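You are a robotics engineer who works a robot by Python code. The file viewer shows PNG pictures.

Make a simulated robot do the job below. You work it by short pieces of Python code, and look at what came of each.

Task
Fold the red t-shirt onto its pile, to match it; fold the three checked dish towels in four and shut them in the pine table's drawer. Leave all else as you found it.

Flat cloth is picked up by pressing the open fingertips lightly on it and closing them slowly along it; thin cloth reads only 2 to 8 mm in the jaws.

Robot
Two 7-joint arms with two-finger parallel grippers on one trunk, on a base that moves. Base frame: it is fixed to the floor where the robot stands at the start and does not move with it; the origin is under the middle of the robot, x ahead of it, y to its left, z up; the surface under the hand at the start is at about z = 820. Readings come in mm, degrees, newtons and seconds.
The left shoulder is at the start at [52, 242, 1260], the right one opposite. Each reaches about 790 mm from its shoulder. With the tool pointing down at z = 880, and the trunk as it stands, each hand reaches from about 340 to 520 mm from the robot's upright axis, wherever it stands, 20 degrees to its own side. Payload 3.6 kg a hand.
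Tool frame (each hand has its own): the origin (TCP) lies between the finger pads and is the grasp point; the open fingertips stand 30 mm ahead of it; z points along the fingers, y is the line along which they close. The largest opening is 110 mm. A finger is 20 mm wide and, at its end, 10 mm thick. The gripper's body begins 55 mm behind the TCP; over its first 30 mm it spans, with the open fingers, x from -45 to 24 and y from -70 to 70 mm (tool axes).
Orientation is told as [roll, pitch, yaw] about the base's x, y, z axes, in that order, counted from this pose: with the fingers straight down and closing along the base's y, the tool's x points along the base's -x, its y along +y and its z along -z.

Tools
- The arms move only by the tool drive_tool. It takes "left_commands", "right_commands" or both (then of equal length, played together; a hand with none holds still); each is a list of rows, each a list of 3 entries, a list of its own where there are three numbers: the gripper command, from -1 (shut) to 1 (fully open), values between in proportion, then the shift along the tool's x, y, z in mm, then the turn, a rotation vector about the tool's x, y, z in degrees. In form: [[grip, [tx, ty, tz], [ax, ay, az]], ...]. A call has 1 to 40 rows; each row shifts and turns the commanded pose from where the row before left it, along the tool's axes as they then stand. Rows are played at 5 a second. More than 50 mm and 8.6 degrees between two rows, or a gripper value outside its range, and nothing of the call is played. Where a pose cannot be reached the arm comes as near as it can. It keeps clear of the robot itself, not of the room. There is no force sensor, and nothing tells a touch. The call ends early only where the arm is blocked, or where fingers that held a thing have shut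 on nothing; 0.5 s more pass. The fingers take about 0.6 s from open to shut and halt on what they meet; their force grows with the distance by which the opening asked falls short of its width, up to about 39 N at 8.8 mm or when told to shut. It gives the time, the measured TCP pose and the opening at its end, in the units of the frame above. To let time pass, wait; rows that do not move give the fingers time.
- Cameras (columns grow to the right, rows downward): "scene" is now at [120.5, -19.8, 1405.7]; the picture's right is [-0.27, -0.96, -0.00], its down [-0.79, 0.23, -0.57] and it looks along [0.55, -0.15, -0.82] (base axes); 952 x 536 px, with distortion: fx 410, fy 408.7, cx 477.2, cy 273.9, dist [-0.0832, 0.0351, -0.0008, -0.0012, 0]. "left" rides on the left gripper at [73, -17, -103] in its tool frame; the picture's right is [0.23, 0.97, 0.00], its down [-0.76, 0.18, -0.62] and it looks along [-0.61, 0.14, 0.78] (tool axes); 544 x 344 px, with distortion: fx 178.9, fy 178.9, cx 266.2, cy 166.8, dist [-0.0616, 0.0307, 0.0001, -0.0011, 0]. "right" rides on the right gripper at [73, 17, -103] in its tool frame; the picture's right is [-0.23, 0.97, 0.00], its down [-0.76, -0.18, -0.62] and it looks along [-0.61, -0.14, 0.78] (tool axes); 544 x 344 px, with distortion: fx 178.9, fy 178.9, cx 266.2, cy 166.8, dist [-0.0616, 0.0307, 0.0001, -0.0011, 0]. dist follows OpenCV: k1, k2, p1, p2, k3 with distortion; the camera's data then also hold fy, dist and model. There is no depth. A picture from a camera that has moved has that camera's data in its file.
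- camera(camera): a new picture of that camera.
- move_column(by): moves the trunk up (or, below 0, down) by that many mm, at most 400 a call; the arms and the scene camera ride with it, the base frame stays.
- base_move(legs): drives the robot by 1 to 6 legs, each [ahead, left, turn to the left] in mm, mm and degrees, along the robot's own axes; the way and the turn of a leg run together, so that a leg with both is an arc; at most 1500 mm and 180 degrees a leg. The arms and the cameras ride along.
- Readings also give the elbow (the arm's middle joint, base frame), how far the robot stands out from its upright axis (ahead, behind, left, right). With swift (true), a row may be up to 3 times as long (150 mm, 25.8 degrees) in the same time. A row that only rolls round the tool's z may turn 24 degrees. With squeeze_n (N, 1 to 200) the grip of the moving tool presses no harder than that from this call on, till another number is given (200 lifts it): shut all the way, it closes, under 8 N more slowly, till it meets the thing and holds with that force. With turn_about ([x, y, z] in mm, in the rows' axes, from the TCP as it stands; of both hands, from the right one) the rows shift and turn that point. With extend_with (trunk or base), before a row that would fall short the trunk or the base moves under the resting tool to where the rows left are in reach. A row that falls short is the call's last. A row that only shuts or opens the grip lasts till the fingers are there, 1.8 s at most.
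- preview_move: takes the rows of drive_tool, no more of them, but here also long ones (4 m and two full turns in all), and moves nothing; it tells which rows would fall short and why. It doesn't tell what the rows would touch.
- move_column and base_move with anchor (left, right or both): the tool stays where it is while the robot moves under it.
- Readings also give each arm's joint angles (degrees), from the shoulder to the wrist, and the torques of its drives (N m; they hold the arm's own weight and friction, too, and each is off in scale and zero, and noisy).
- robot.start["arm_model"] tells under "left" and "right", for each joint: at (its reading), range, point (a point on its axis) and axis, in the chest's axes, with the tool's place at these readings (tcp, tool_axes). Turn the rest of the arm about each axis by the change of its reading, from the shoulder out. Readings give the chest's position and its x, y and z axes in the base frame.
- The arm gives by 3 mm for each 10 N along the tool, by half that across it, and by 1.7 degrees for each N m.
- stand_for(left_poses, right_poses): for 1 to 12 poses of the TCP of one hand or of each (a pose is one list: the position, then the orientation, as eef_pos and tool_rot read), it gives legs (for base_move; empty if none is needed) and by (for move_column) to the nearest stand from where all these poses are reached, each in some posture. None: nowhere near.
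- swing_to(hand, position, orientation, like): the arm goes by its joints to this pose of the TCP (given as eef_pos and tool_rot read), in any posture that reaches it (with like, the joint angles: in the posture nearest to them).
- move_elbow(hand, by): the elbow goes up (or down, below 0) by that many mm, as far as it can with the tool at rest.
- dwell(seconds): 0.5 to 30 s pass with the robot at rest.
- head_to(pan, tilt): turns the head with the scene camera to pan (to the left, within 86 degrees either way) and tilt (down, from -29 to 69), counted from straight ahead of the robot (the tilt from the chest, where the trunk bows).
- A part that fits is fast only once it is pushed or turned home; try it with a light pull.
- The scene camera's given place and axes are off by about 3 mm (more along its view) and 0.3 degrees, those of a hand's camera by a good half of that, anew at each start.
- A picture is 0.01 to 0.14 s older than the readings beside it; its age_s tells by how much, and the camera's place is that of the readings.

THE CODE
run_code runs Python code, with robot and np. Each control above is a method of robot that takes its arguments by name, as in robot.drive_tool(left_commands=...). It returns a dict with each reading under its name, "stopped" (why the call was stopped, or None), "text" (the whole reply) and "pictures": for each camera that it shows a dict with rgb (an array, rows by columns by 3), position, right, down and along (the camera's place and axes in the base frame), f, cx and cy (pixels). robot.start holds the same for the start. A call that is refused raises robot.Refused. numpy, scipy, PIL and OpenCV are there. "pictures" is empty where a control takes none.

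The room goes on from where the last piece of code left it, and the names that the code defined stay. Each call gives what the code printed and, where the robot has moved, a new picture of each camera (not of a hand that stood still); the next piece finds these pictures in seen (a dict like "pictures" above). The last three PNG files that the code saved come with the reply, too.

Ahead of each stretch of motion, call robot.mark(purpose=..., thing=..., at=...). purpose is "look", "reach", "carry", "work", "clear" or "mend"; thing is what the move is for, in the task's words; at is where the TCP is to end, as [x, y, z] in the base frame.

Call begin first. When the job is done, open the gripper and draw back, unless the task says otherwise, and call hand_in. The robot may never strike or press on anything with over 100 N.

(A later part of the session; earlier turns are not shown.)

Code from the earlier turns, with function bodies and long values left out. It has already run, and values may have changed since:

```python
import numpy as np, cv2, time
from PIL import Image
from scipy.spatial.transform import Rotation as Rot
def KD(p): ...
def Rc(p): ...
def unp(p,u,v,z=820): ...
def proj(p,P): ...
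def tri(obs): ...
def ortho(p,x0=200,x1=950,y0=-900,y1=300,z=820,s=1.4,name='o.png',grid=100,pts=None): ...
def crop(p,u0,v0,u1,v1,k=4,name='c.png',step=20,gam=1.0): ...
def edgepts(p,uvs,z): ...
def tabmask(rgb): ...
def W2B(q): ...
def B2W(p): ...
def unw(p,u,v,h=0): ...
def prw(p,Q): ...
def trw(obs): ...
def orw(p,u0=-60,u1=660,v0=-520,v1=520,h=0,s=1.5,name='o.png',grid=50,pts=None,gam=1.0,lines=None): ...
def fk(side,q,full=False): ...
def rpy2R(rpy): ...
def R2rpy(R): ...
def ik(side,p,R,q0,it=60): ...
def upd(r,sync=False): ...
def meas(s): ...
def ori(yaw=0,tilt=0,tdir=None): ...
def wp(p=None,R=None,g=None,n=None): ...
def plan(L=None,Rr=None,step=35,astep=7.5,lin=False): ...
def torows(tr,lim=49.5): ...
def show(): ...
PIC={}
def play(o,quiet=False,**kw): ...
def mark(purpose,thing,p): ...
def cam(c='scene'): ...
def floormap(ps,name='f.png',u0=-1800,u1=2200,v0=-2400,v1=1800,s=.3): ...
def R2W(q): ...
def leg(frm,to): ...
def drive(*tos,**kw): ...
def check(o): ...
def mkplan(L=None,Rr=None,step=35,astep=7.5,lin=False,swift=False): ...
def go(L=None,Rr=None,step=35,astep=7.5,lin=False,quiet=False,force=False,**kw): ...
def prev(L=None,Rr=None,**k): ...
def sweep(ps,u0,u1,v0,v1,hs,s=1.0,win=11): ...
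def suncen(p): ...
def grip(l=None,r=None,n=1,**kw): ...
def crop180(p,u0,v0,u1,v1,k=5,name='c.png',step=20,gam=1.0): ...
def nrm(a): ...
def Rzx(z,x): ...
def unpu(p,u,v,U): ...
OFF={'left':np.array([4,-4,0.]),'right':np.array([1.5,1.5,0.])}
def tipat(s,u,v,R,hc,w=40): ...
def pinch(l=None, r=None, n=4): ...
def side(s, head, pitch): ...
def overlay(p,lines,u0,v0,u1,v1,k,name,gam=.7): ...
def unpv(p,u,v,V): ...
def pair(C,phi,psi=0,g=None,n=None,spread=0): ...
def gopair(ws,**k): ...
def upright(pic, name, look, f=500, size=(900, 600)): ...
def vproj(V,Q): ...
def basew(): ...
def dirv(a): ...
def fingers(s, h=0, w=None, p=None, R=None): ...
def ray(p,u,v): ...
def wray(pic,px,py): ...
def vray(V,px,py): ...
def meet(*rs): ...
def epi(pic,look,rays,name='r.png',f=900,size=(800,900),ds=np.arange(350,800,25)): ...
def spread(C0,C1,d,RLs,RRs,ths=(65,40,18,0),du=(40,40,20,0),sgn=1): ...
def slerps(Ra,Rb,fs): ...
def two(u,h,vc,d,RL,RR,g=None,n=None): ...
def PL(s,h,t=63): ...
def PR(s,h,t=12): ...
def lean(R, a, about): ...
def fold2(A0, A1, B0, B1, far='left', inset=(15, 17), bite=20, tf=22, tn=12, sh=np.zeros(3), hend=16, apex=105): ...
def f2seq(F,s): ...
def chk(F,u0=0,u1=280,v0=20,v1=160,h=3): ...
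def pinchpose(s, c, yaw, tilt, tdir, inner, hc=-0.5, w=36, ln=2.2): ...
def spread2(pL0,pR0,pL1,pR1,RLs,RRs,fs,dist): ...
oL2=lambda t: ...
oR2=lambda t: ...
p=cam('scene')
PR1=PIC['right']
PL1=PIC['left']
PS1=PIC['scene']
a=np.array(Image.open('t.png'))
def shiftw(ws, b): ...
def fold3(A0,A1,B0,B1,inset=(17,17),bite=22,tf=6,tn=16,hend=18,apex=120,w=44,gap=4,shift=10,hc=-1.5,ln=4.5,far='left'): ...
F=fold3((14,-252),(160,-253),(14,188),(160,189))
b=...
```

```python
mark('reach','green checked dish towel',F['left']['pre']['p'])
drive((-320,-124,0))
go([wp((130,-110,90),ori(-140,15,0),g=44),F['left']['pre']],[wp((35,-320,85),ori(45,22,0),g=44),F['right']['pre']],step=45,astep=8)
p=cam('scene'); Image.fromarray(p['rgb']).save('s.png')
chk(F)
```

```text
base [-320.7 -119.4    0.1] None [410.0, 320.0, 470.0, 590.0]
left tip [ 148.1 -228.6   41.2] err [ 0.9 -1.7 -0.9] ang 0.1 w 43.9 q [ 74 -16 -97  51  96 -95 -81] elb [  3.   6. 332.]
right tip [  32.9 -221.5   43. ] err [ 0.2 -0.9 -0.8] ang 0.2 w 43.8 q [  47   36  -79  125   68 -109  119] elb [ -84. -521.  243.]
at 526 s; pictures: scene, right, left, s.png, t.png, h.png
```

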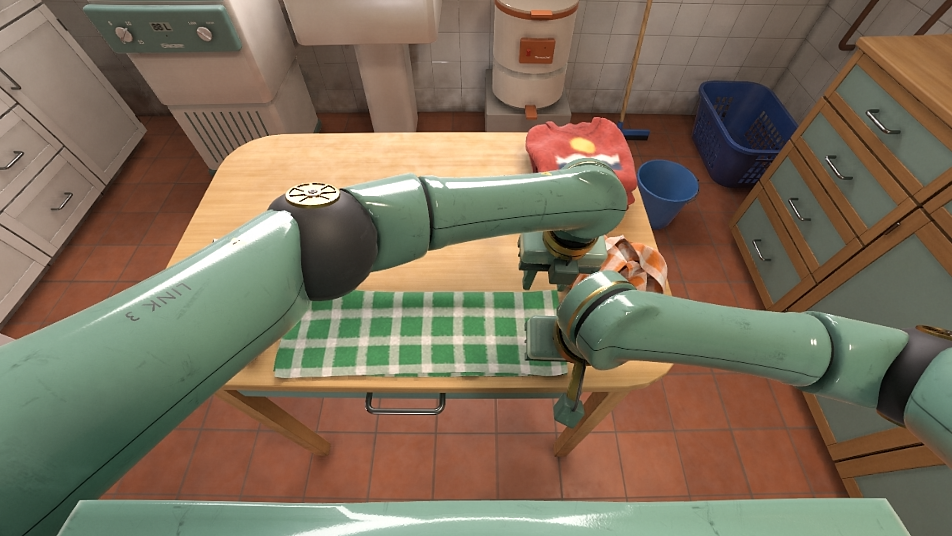

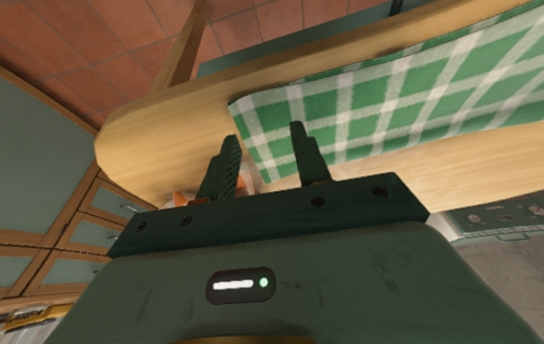

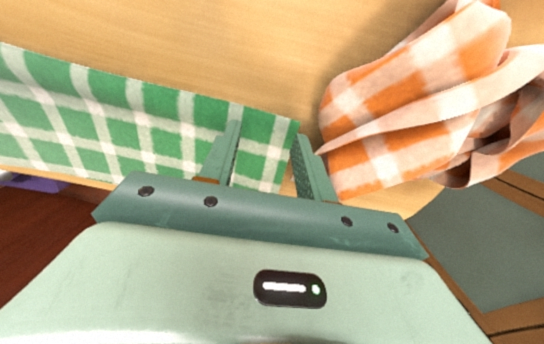

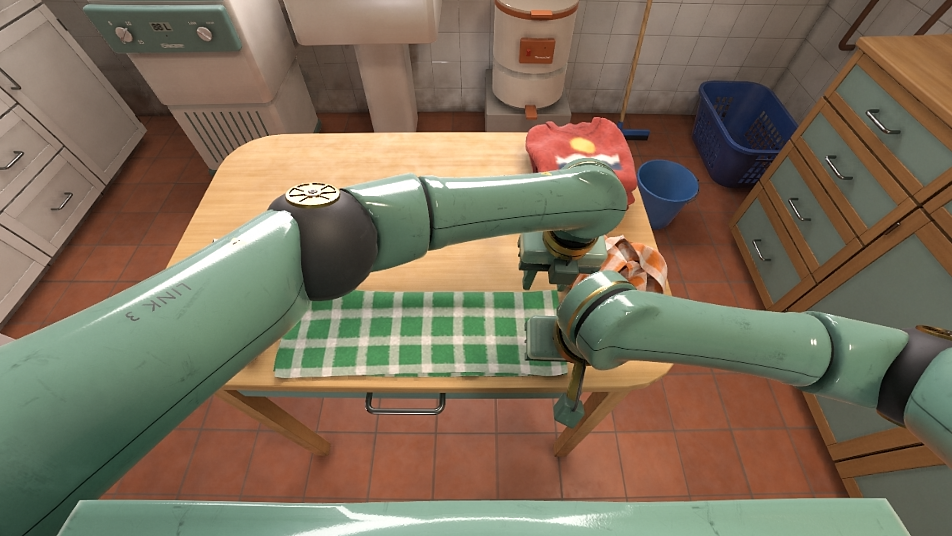

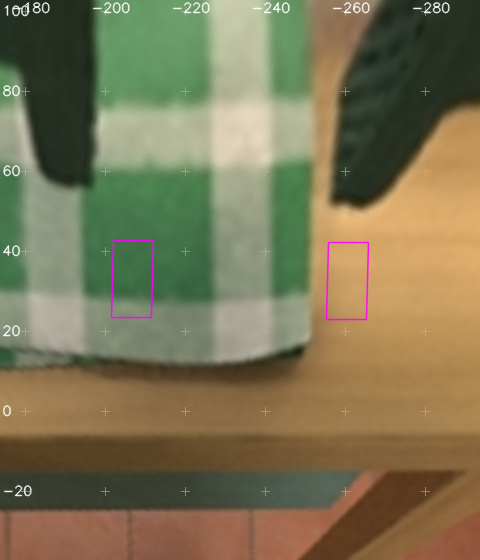

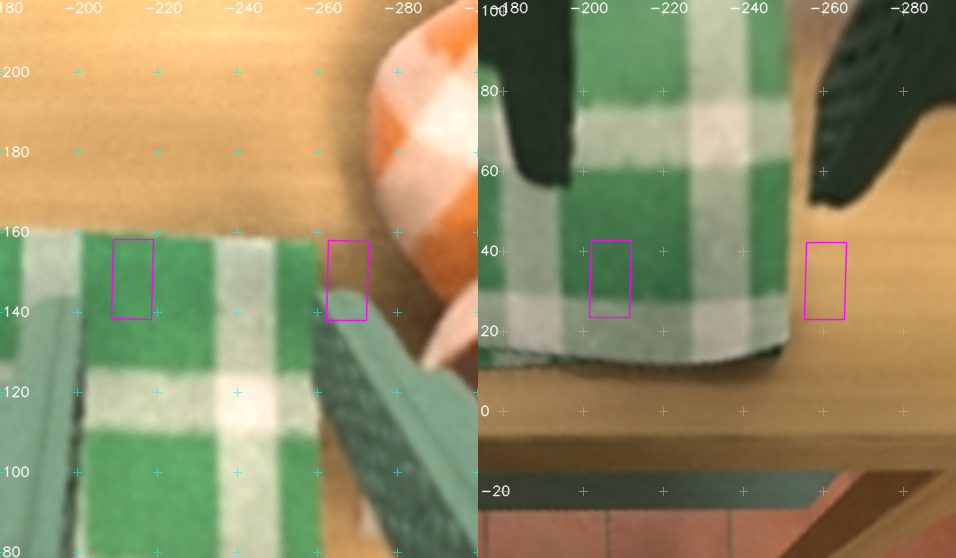

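```python
dL=np.array([-4,-1.5,0.]); dR=np.array([0,0.5,0.])
for k in('down','close'):
    F['left'][k]['p']+=dL; F['right'][k]['p']+=dR
for a in F['left']['arc']: a['p']+=[-4,0,0]
mark('reach','green checked dish towel',F['left']['down']['p'])
go([wp(F['left']['down']['p']+[0,3,14]),F['left']['down']],[wp(F['right']['down']['p']+[0,2,14]),F['right']['down']],step=18)
a0=cam('left')['rgb'];b0=cam('right')['rgb']
go([F['left']['close']],[F['right']['close']])
a=cam('left')['rgb'];b=cam('right')['rgb']
def cz(a): return cv2.resize(a[60:220,150:390],None,fx=3,fy=3,interpolation=cv2.INTER_CUBIC)
Image.fromarray(np.vstack([np.hstack([cz(a0),cz(b0)]),np.hstack([cz(a),cz(b)])])).save('h.png')
```

```text
left tip [ 144.2 -240.7    5. ] err [ 1.1 -0.3  2.9] ang 0.3 w 43.3 q [ 69 -22 -98  39  91 -89 -87] elb [-19. -22. 315.]
right tip [  33.7 -233.3    6.5] err [ 1.1 -1.2  2.7] ang 0.3 w 43.8 q [  43   37  -80  121   60 -100  112] elb [-101. -529.  235.]
left tip [ 143.1 -235.     4.6] err [-0.1 -4.6  3.6] ang 0.4 w 1.9 q [ 70 -19 -97  43  91 -90 -86] elb [-14. -11. 313.]
right tip [  33.1 -225.3    6.4] err [ 0.4 -3.2  3.6] ang 0.2 w 2.5 q [  45   36  -81  120   61 -101  114] elb [ -95. -521.  234.]
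at 528 s; pictures: scene, right, left, h.png
```

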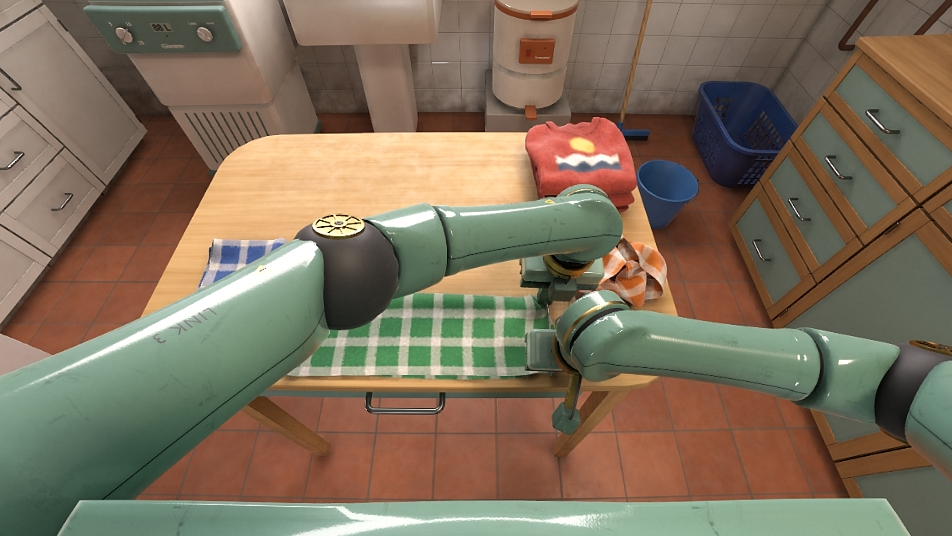

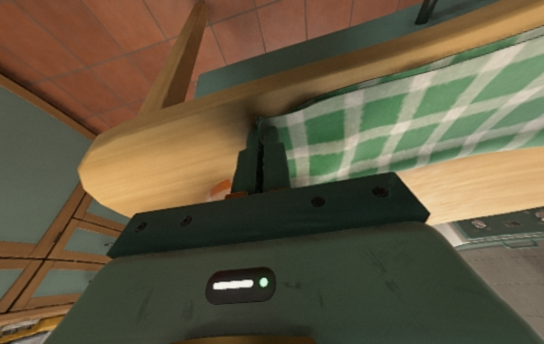

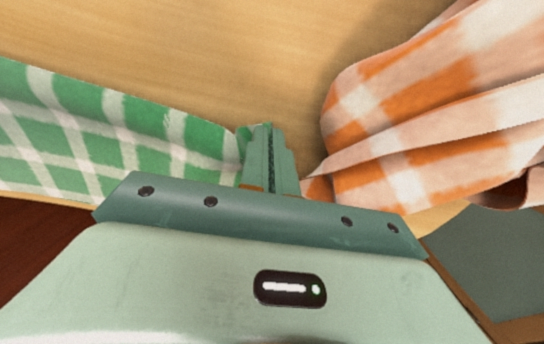

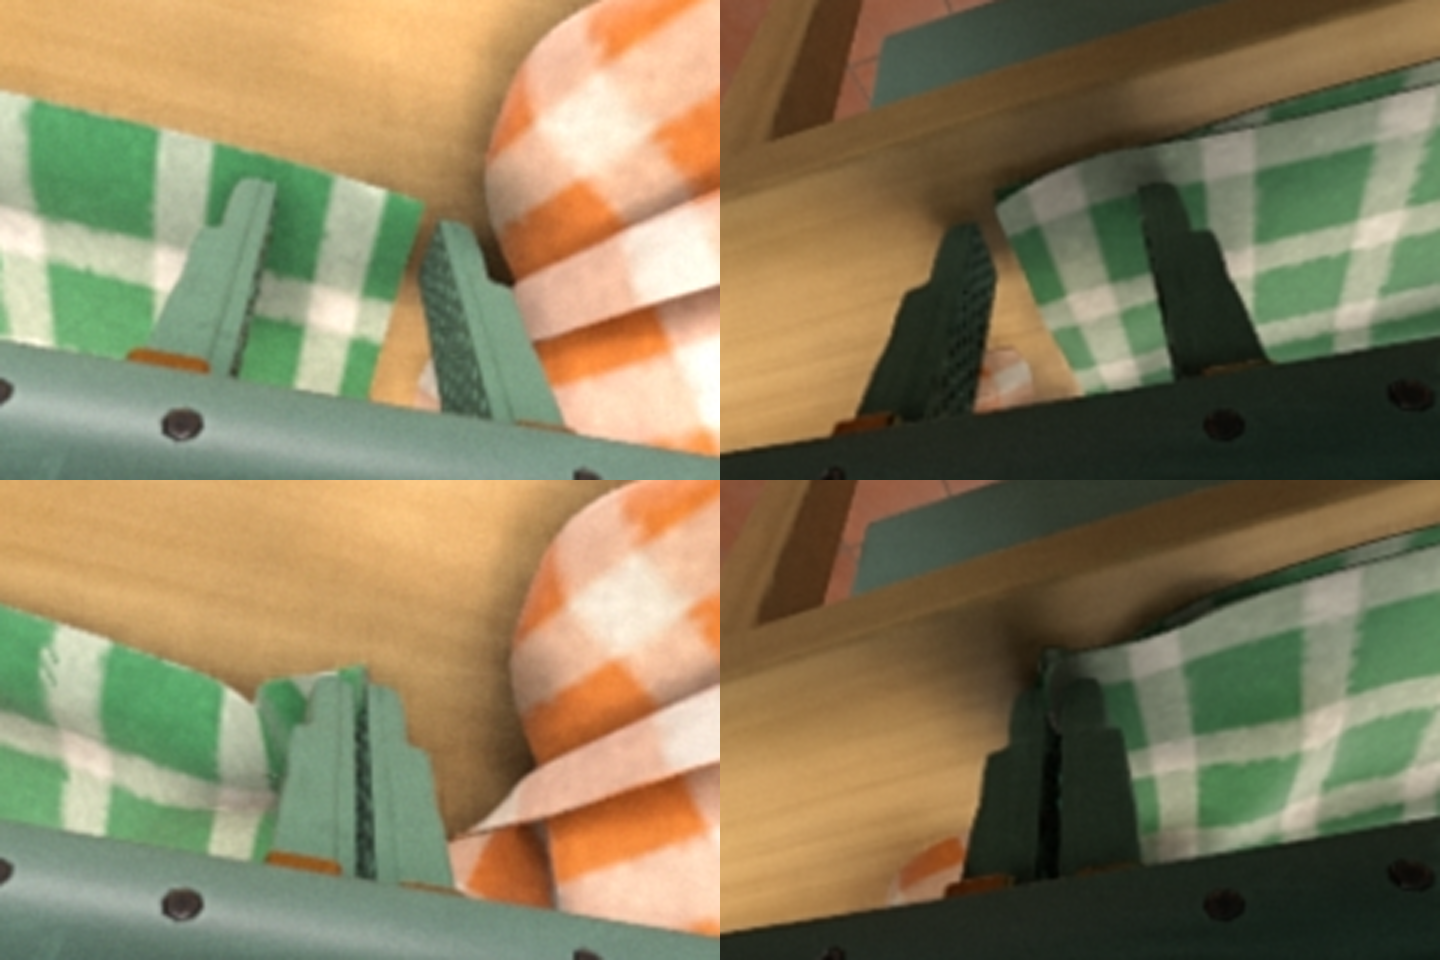

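```python
mark('work','green checked dish towel',F['left']['arc'][-1]['p'])
go(F['left']['arc'][:1],F['right']['arc'][:1],step=18)
a=cam('left')['rgb'];b=cam('right')['rgb']
Image.fromarray(np.hstack([cz(a),cz(b)])).save('h.png')
p=cam('scene'); crop(p,400,230,680,420,k=4,name='c.png')
```

```text
left tip [ 143.4 -210.2   46.9] err [ 0.2 -0.9 -1.1] ang 0.1 w 1.9 q [ 75  -7 -97  65  95 -91 -77] elb [ 19.  53. 333.]
right tip [  32.9 -204.1   47.1] err [ 0.2 -1.  -0.9] ang 0.1 w 2.5 q [  50   29  -81  122   73 -119  126] elb [ -65. -490.  239.]
at 530 s; pictures: scene, right, left, h.png, c.png
```

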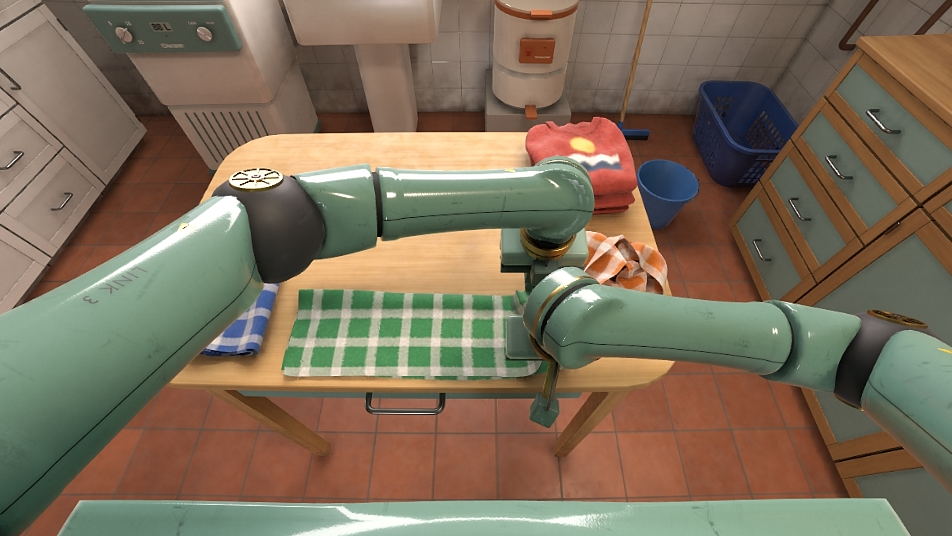

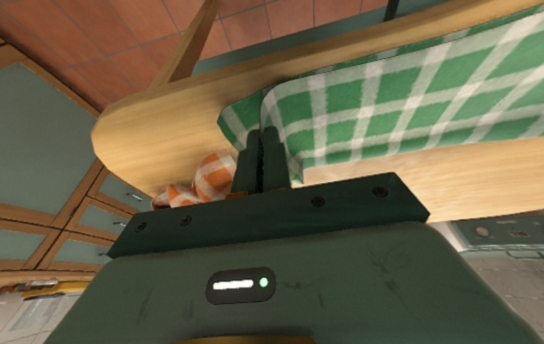

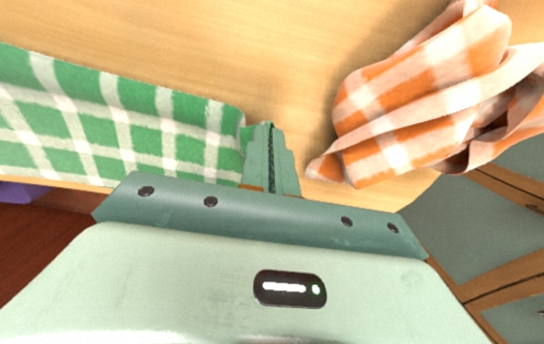

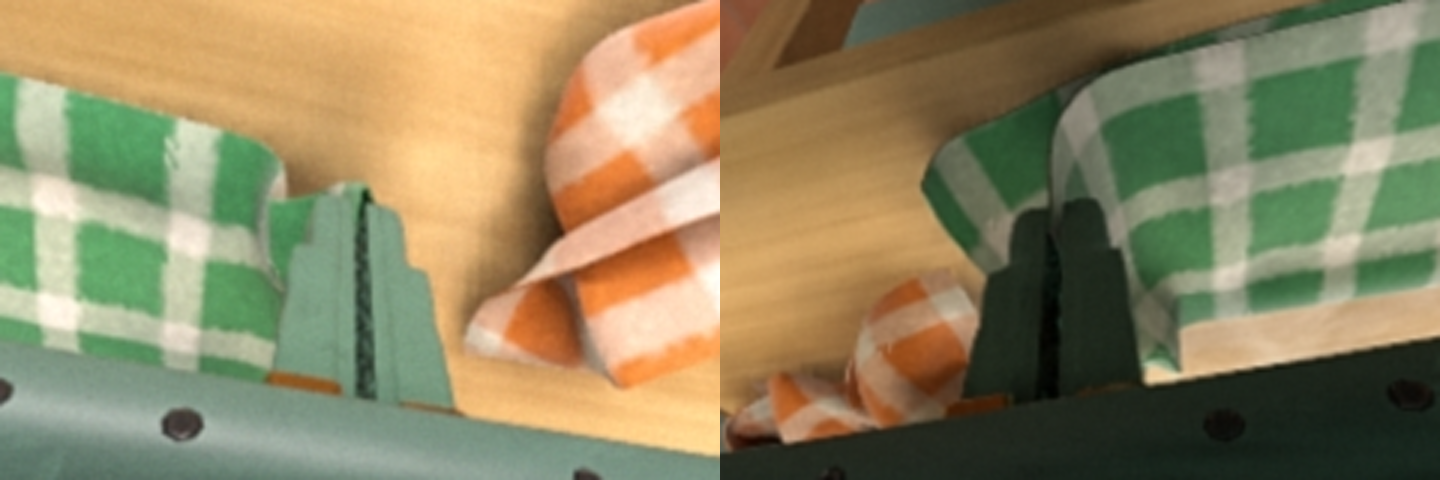

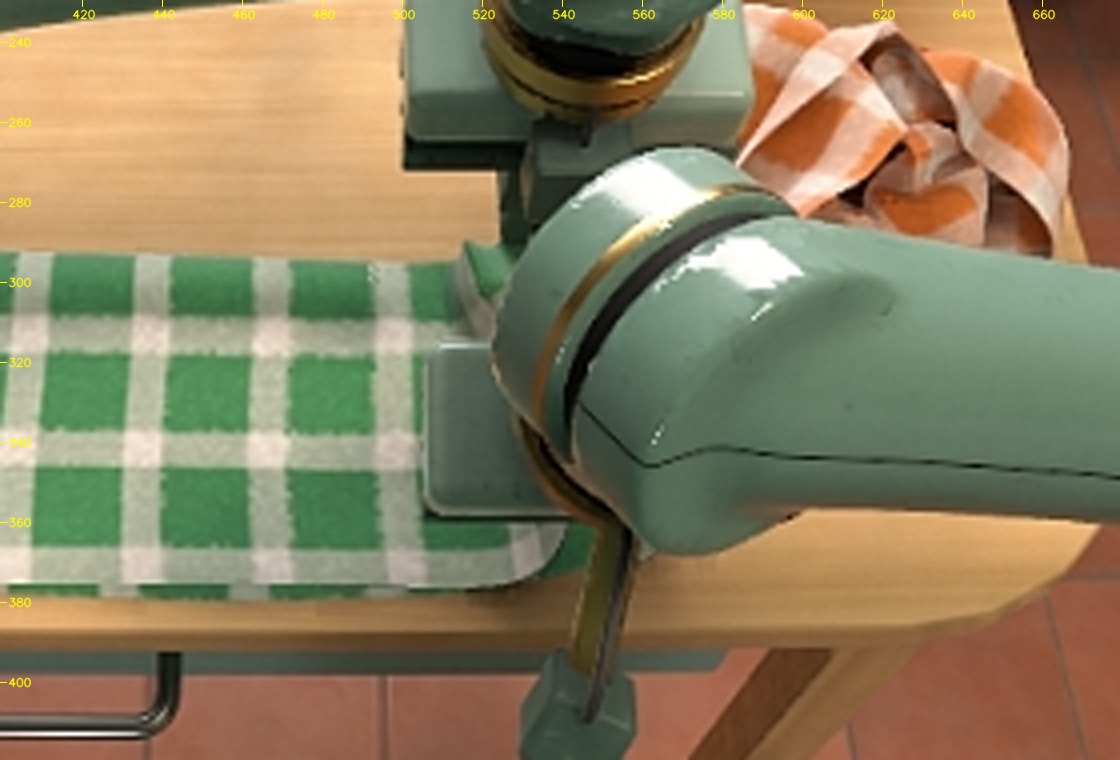

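```python
orw(p,-40,260,-320,260,h=3,s=2,name='o.png')
go(F['left']['arc'][1:3],F['right']['arc'][1:3],step=25,quiet=True)
b=basew(); drive((b[0],b[1]+130,0))
show()
p=cam('scene'); Image.fromarray(p['rgb']).save('s.png')
a=cam('left')['rgb'];b=cam('right')['rgb']
Image.fromarray(np.hstack([cv2.resize(a,None,fx=1.6,fy=1.6),cv2.resize(b,None,fx=1.6,fy=1.6)])).save('h.png')
```

```text
base [-320.3   13.9   -0.3] None [550.0, 320.0, 360.0, 310.0]
left tip [143.8  36.1 118.8] err [0. 0. 0.] ang 0.0 w 1.9 q [ 84  16 -94  93 103 -98 -71] elb [ 34. 309. 379.]
right tip [ 33.4  43.  119.6] err [0. 0. 0.] ang 0.0 w 2.5 q [  63    6  -83  112   94 -134  146] elb [  -2. -240.  278.]
at 534 s; pictures: scene, right, left, o.png, s.png, h.png
```

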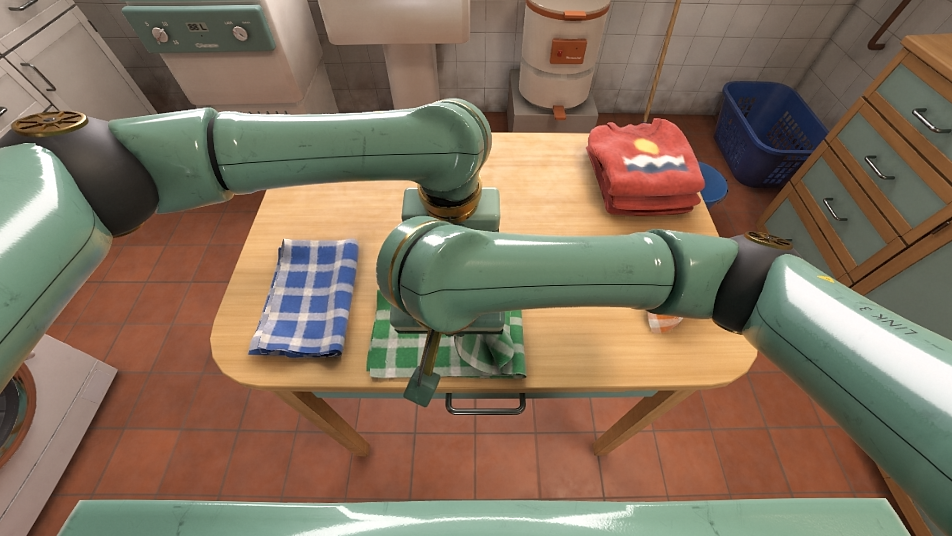

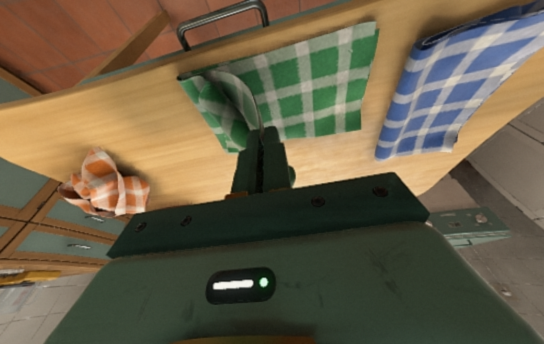

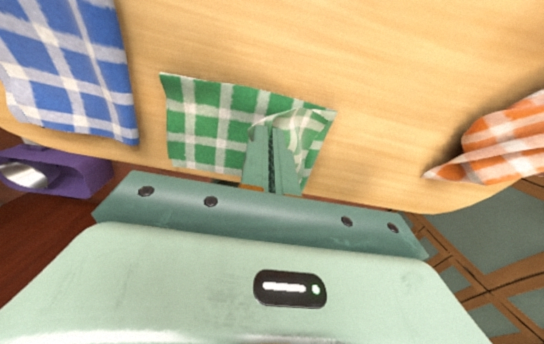

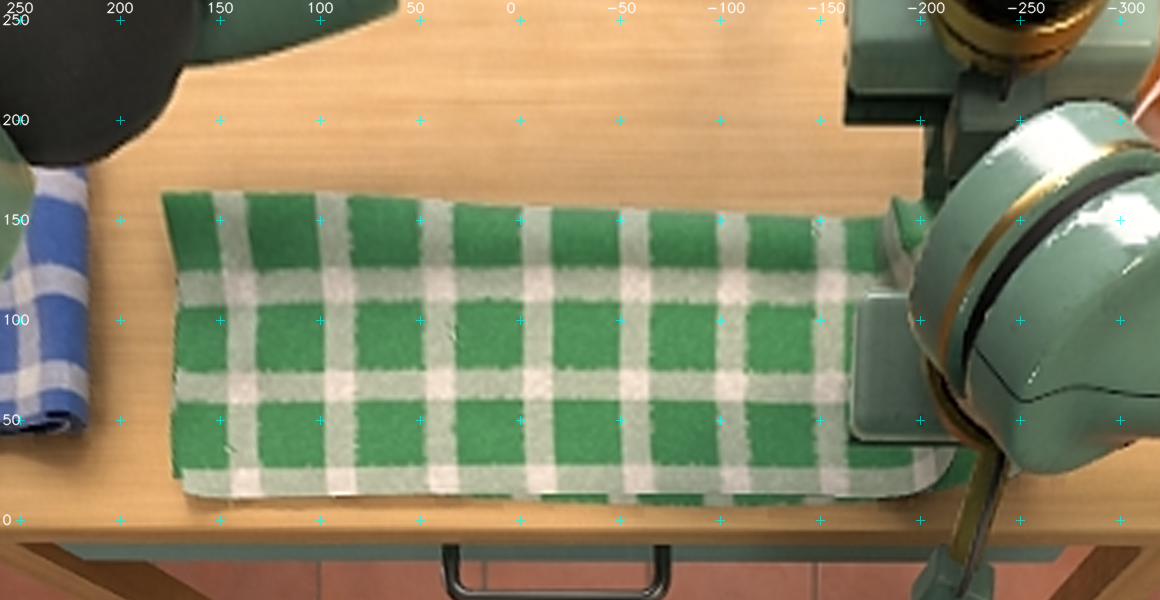

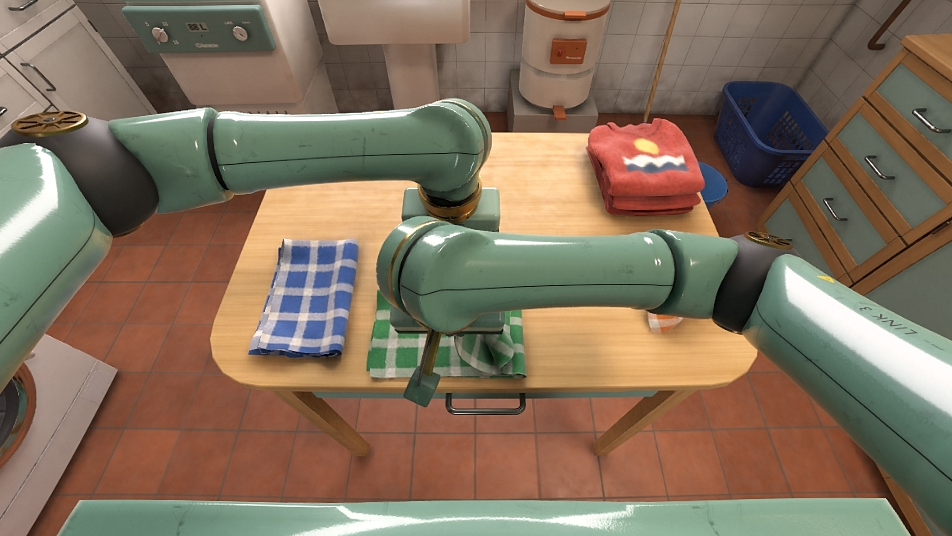

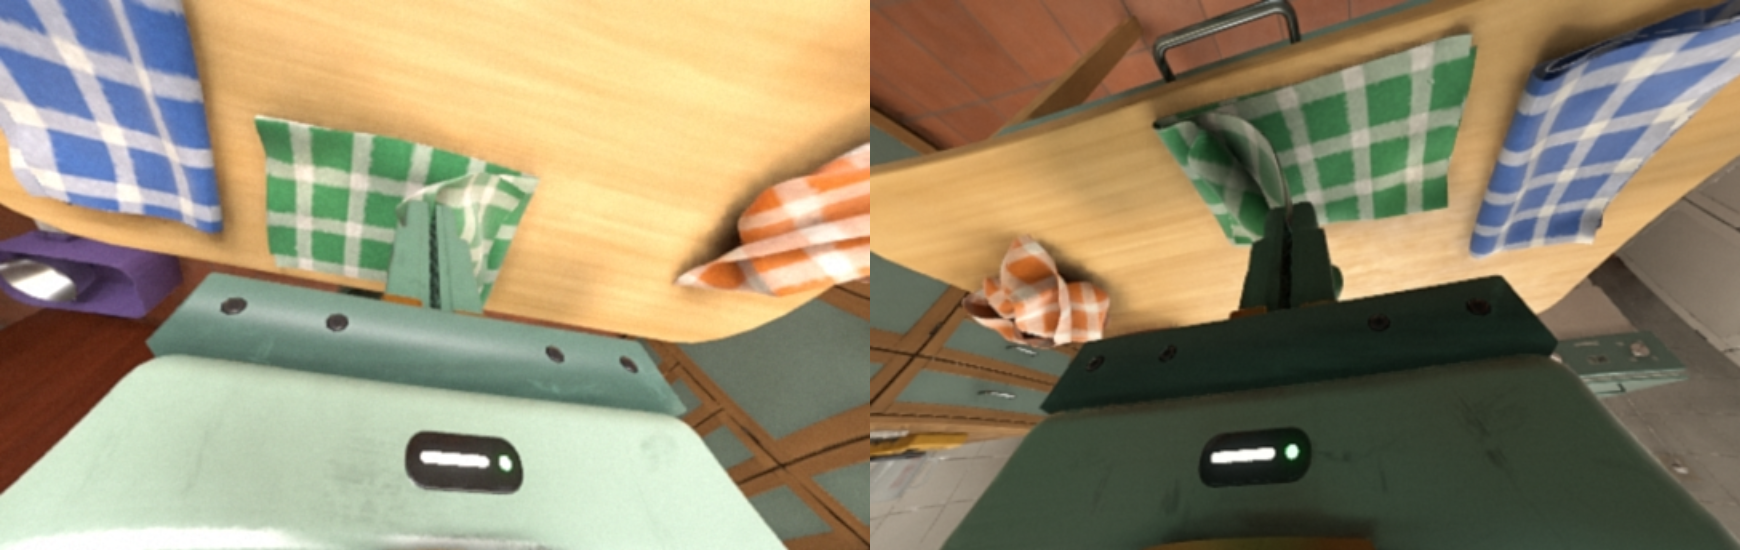

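```python
crop(PIC['right'],160,50,320,180,k=7,name='c.png',gam=.7)
crop(PIC['left'],220,80,350,200,k=7,name='d.png',gam=1.3)
orw(PIC['right'],-20,220,-100,240,h=4,s=2.5,name='t.png',grid=20); a=np.array(Image.open('t.png'))
orw(PIC['left'],-20,220,-100,240,h=4,s=2.5,name='t.png',grid=20); b=np.array(Image.open('t.png'))
Image.fromarray(np.hstack([b,a])).save('o.png')
```

```text
at 534 s; pictures: d.png, t.png, o.png
```

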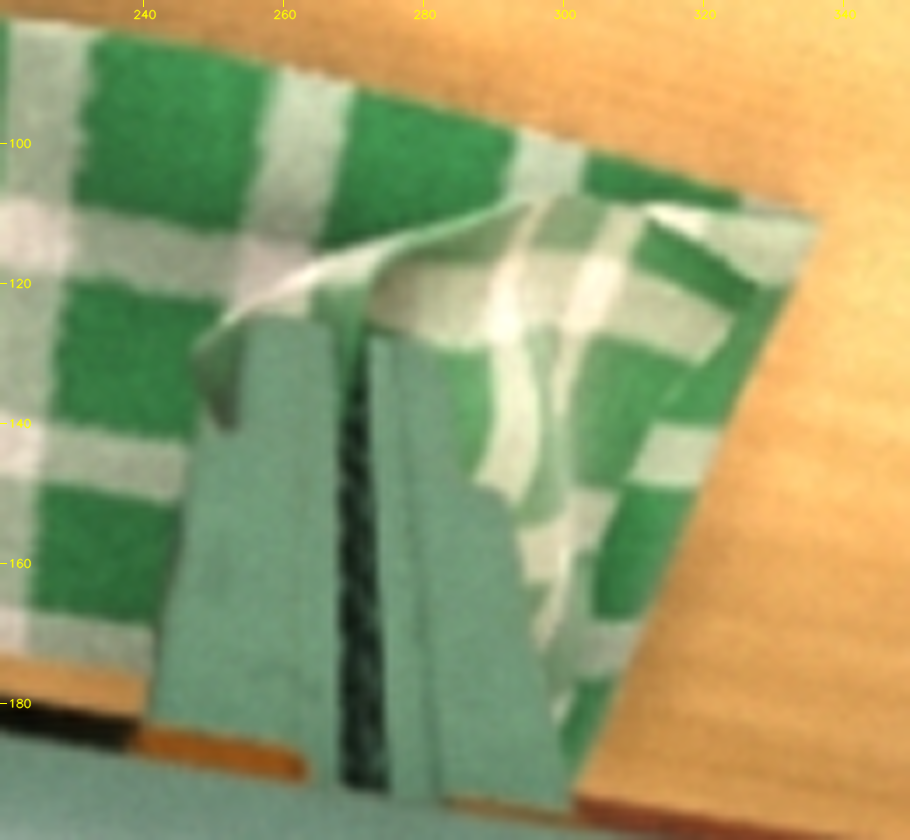

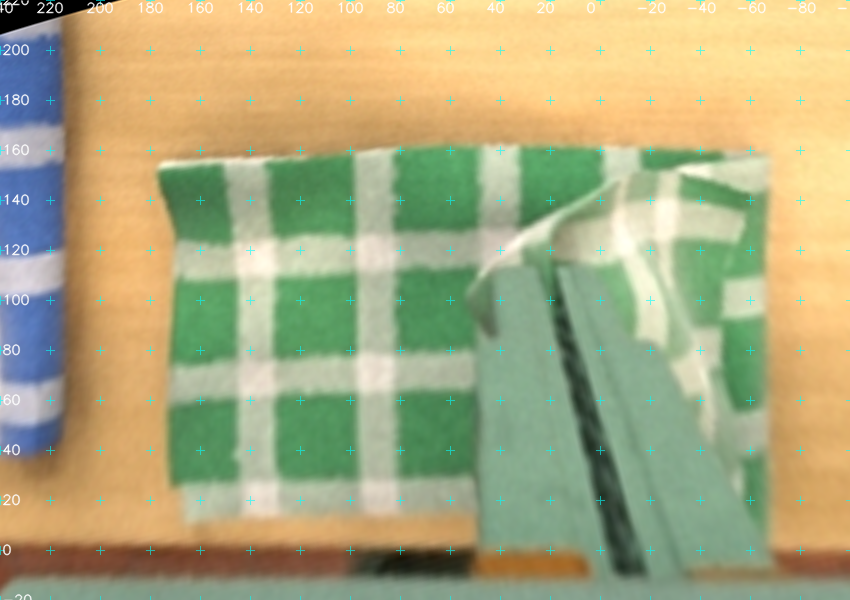

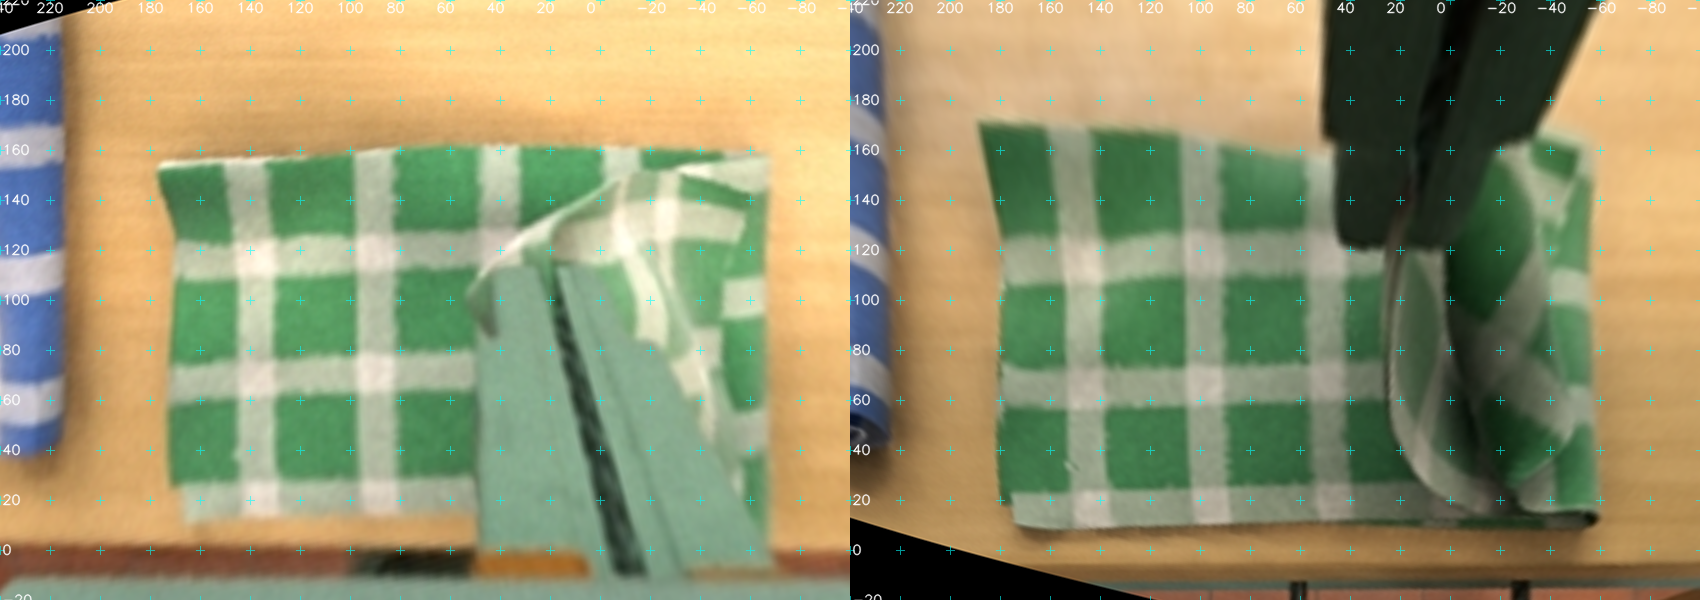

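```python
RL=ori(-180,6,0); RR=ori(0,16,0)
go([wp((143,100,92),RL),wp((143,140,52)),wp((143,156,24))],[wp((32,102,92),RR),wp((31,140,52)),wp((31,156,24))],step=22)
p=cam('scene'); crop(p,330,250,560,400,k=5,name='c.png')
a=cam('left')['rgb'];b=cam('right')['rgb']
def cz2(a): return cv2.resize(a[30:220,120:420],None,fx=3,fy=3,interpolation=cv2.INTER_CUBIC)
Image.fromarray(np.hstack([cz2(a),cz2(b)])).save('h.png')
```

```text
left tip [143.3 155.9  24.4] err [ 0.3 -0.1  0.4] ang 0.1 w 1.9 q [ 72  33 -95  96  88 -86 -87] elb [-15. 398. 329.]
right tip [ 31.2 156.2  24. ] err [0.2 0.2 0. ] ang 0.2 w 2.5 q [  53  -13  -89   79   69 -113  127] elb [ -47. -133.  244.]
at 537 s; pictures: scene, right, left, c.png, h.png
```

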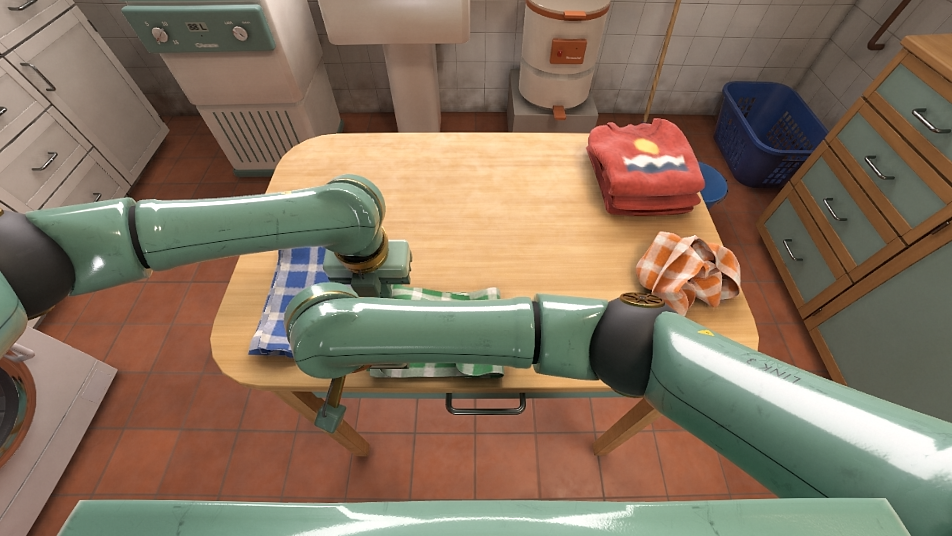

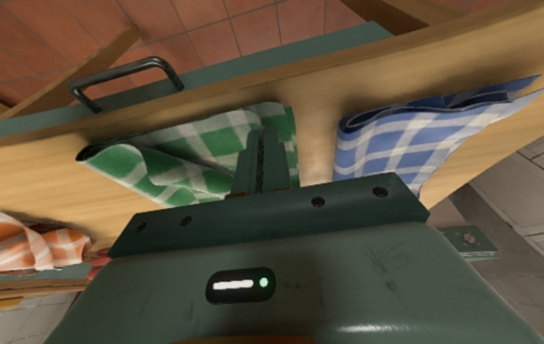

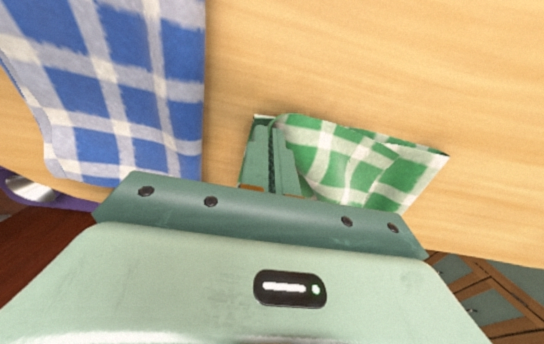

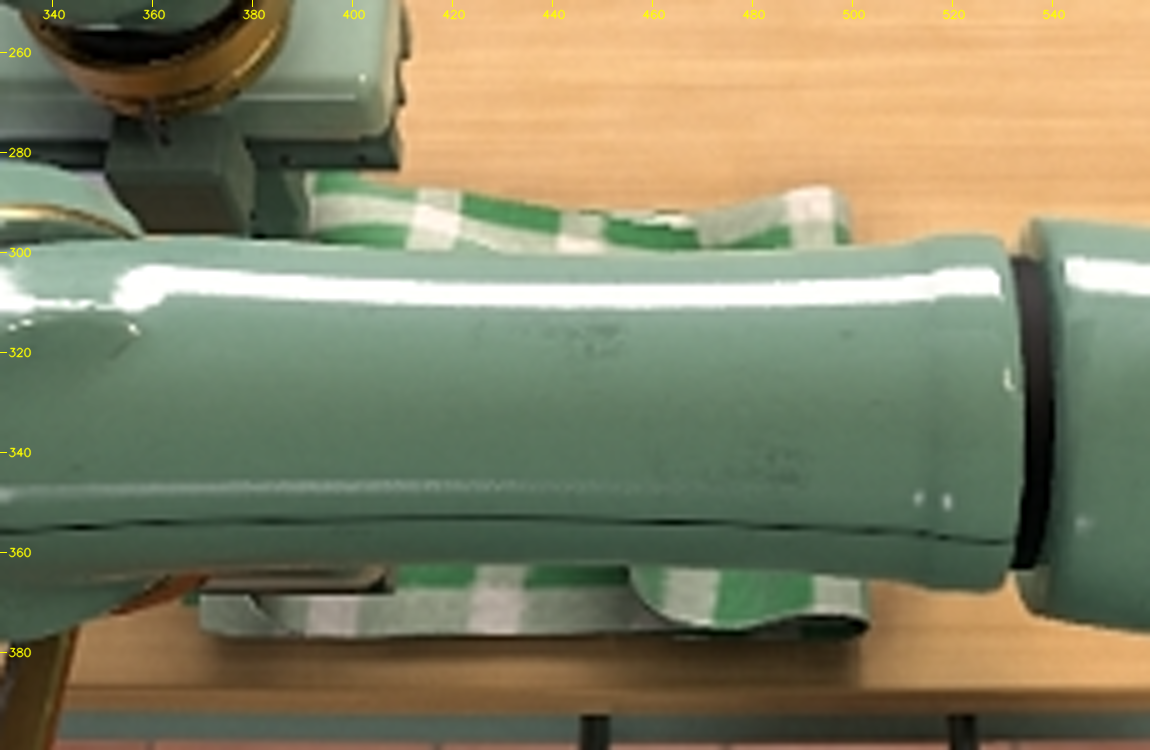

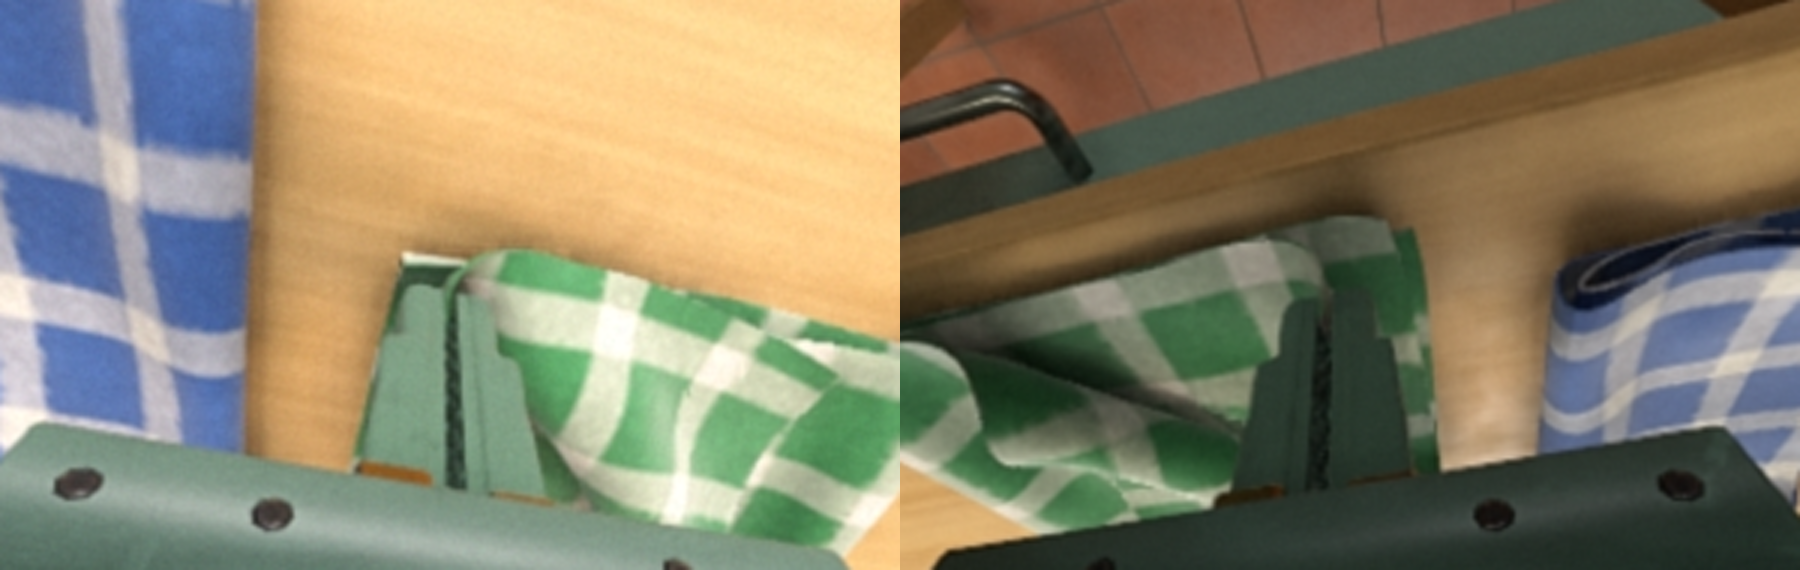

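```python
ims=[]
for c,h in(('scene',12),('right',10),('left',14)):
    orw(PIC[c],-20,180,-80,220,h=h,s=3,name='t.png',grid=20); ims.append(np.array(Image.open('t.png')))
Image.fromarray(np.vstack([np.hstack(ims[:2]),np.hstack([ims[2],ims[2]*0])])).save('o.png')
```

```text
at 537 s; pictures: t.png, o.png
```

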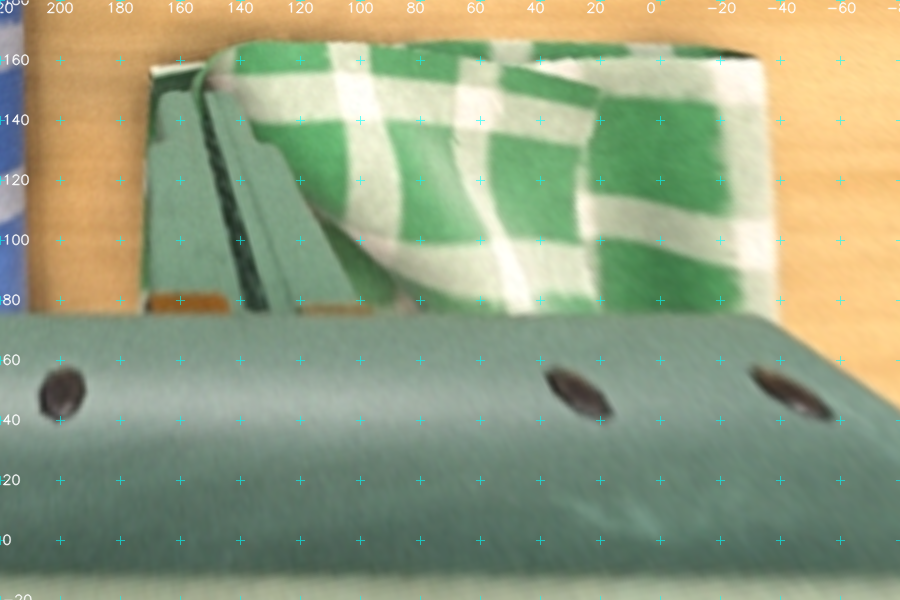

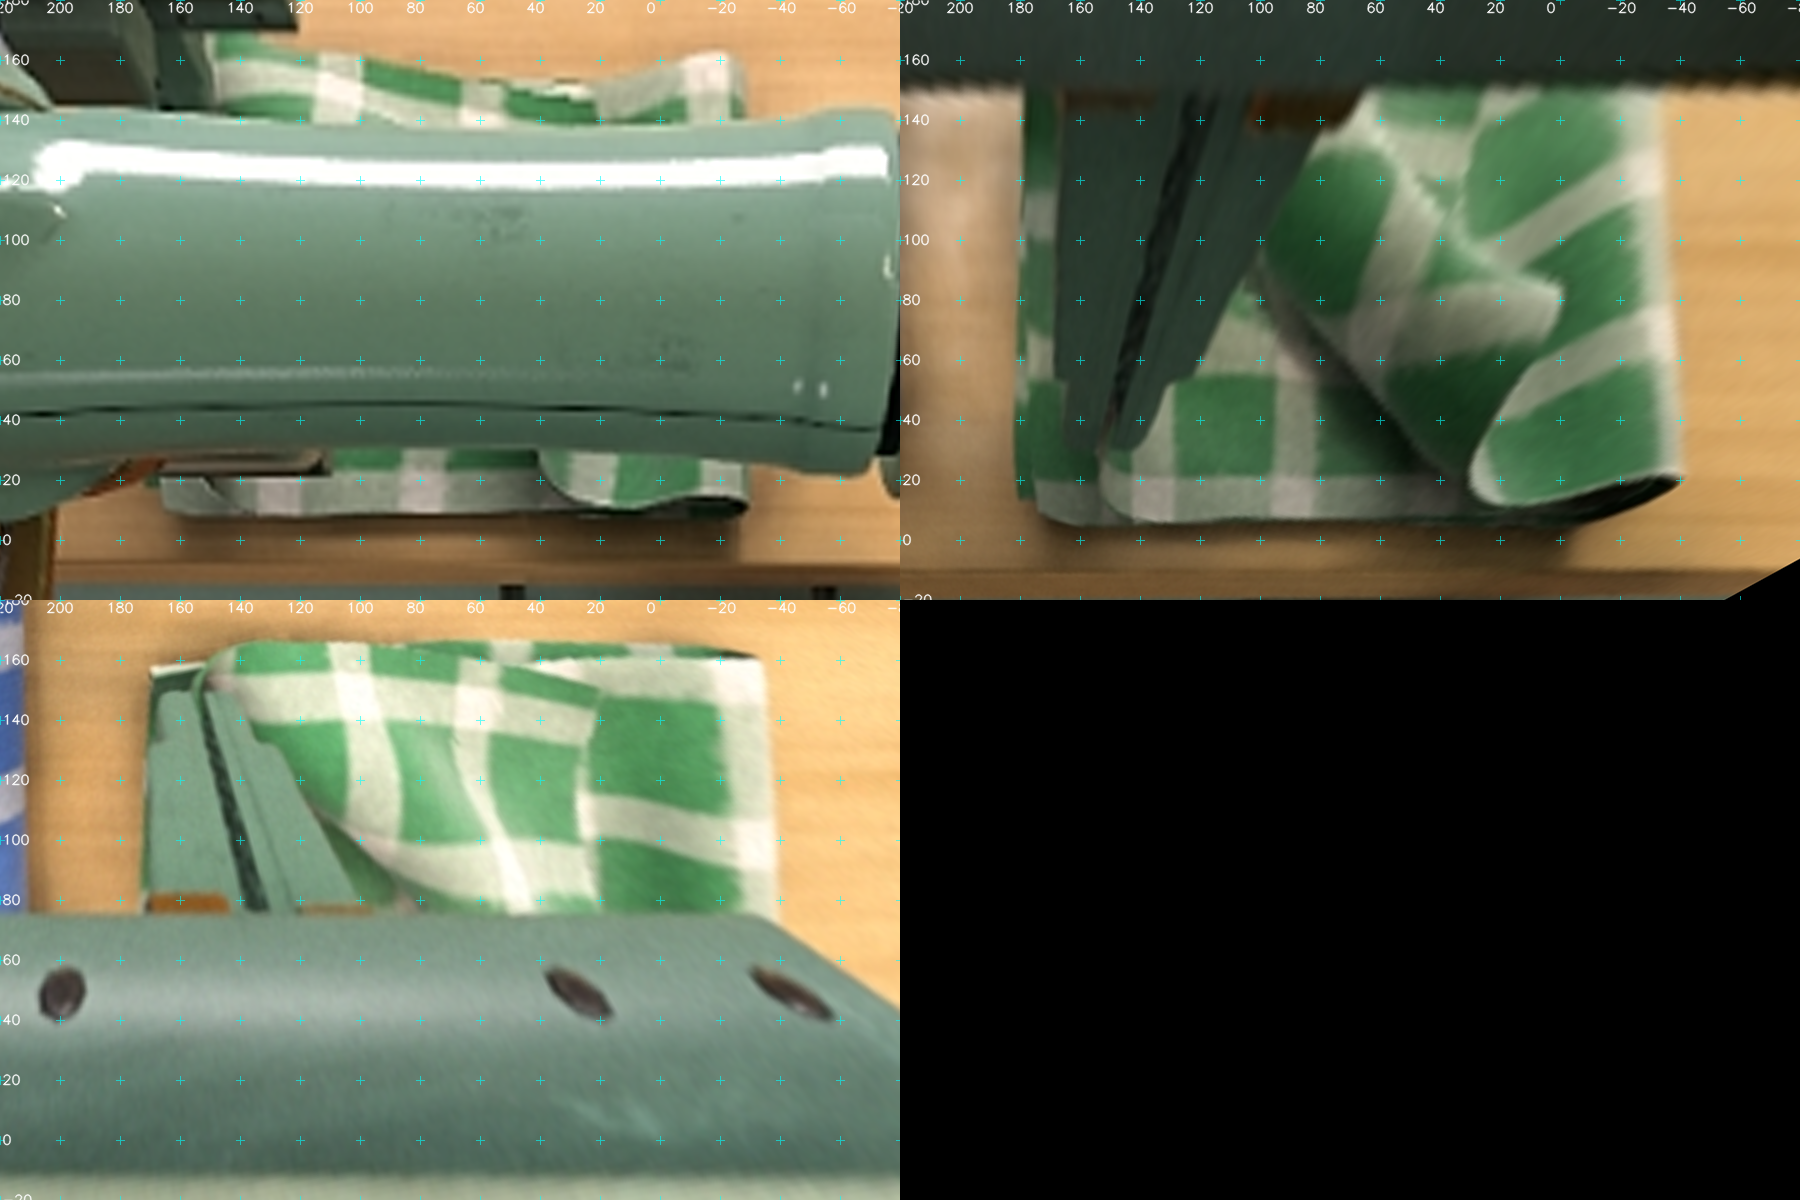

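```python
path=[(112,92),(45,145),(-25,168),(-58,148),(-20,135),(45,112),(98,72),(126,38),(134,22)]
Lw=[wp((143,v,h),RL) for v,h in path]
Rw=[wp((31,v,h),ori(0,16+min(14,max(0,(h-60)/6)),0)) for v,h in path]
if prev(Lw,Rw,step=28):
    mark('mend','green checked dish towel',(143,134,22))
    go(Lw,Rw,step=28)
    ims=[]
    for c,h in(('scene',12),('right',10),('left',14)):
        orw(cam(c),-20,180,-80,220,h=h,s=3,name='t.png',grid=20); ims.append(np.array(Image.open('t.png')))
    Image.fromarray(np.vstack([np.hstack(ims[:2]),np.hstack([ims[2],ims[2]*0])])).save('o.png')
```

```text
23 rows: every row is in reach
left tip [143.3 133.2  22.6] err [ 0.3 -0.8  0.6] ang 0.1 w 1.9 q [ 72  30 -95  94  88 -87 -85] elb [ -6. 380. 326.]
right tip [ 31.2 133.5  22.9] err [ 0.2 -0.5  0.9] ang 0.1 w 2.5 q [  54   -9  -90   85   71 -114  129] elb [ -40. -156.  242.]
at 542 s; pictures: scene, right, left, t.png, o.png
```

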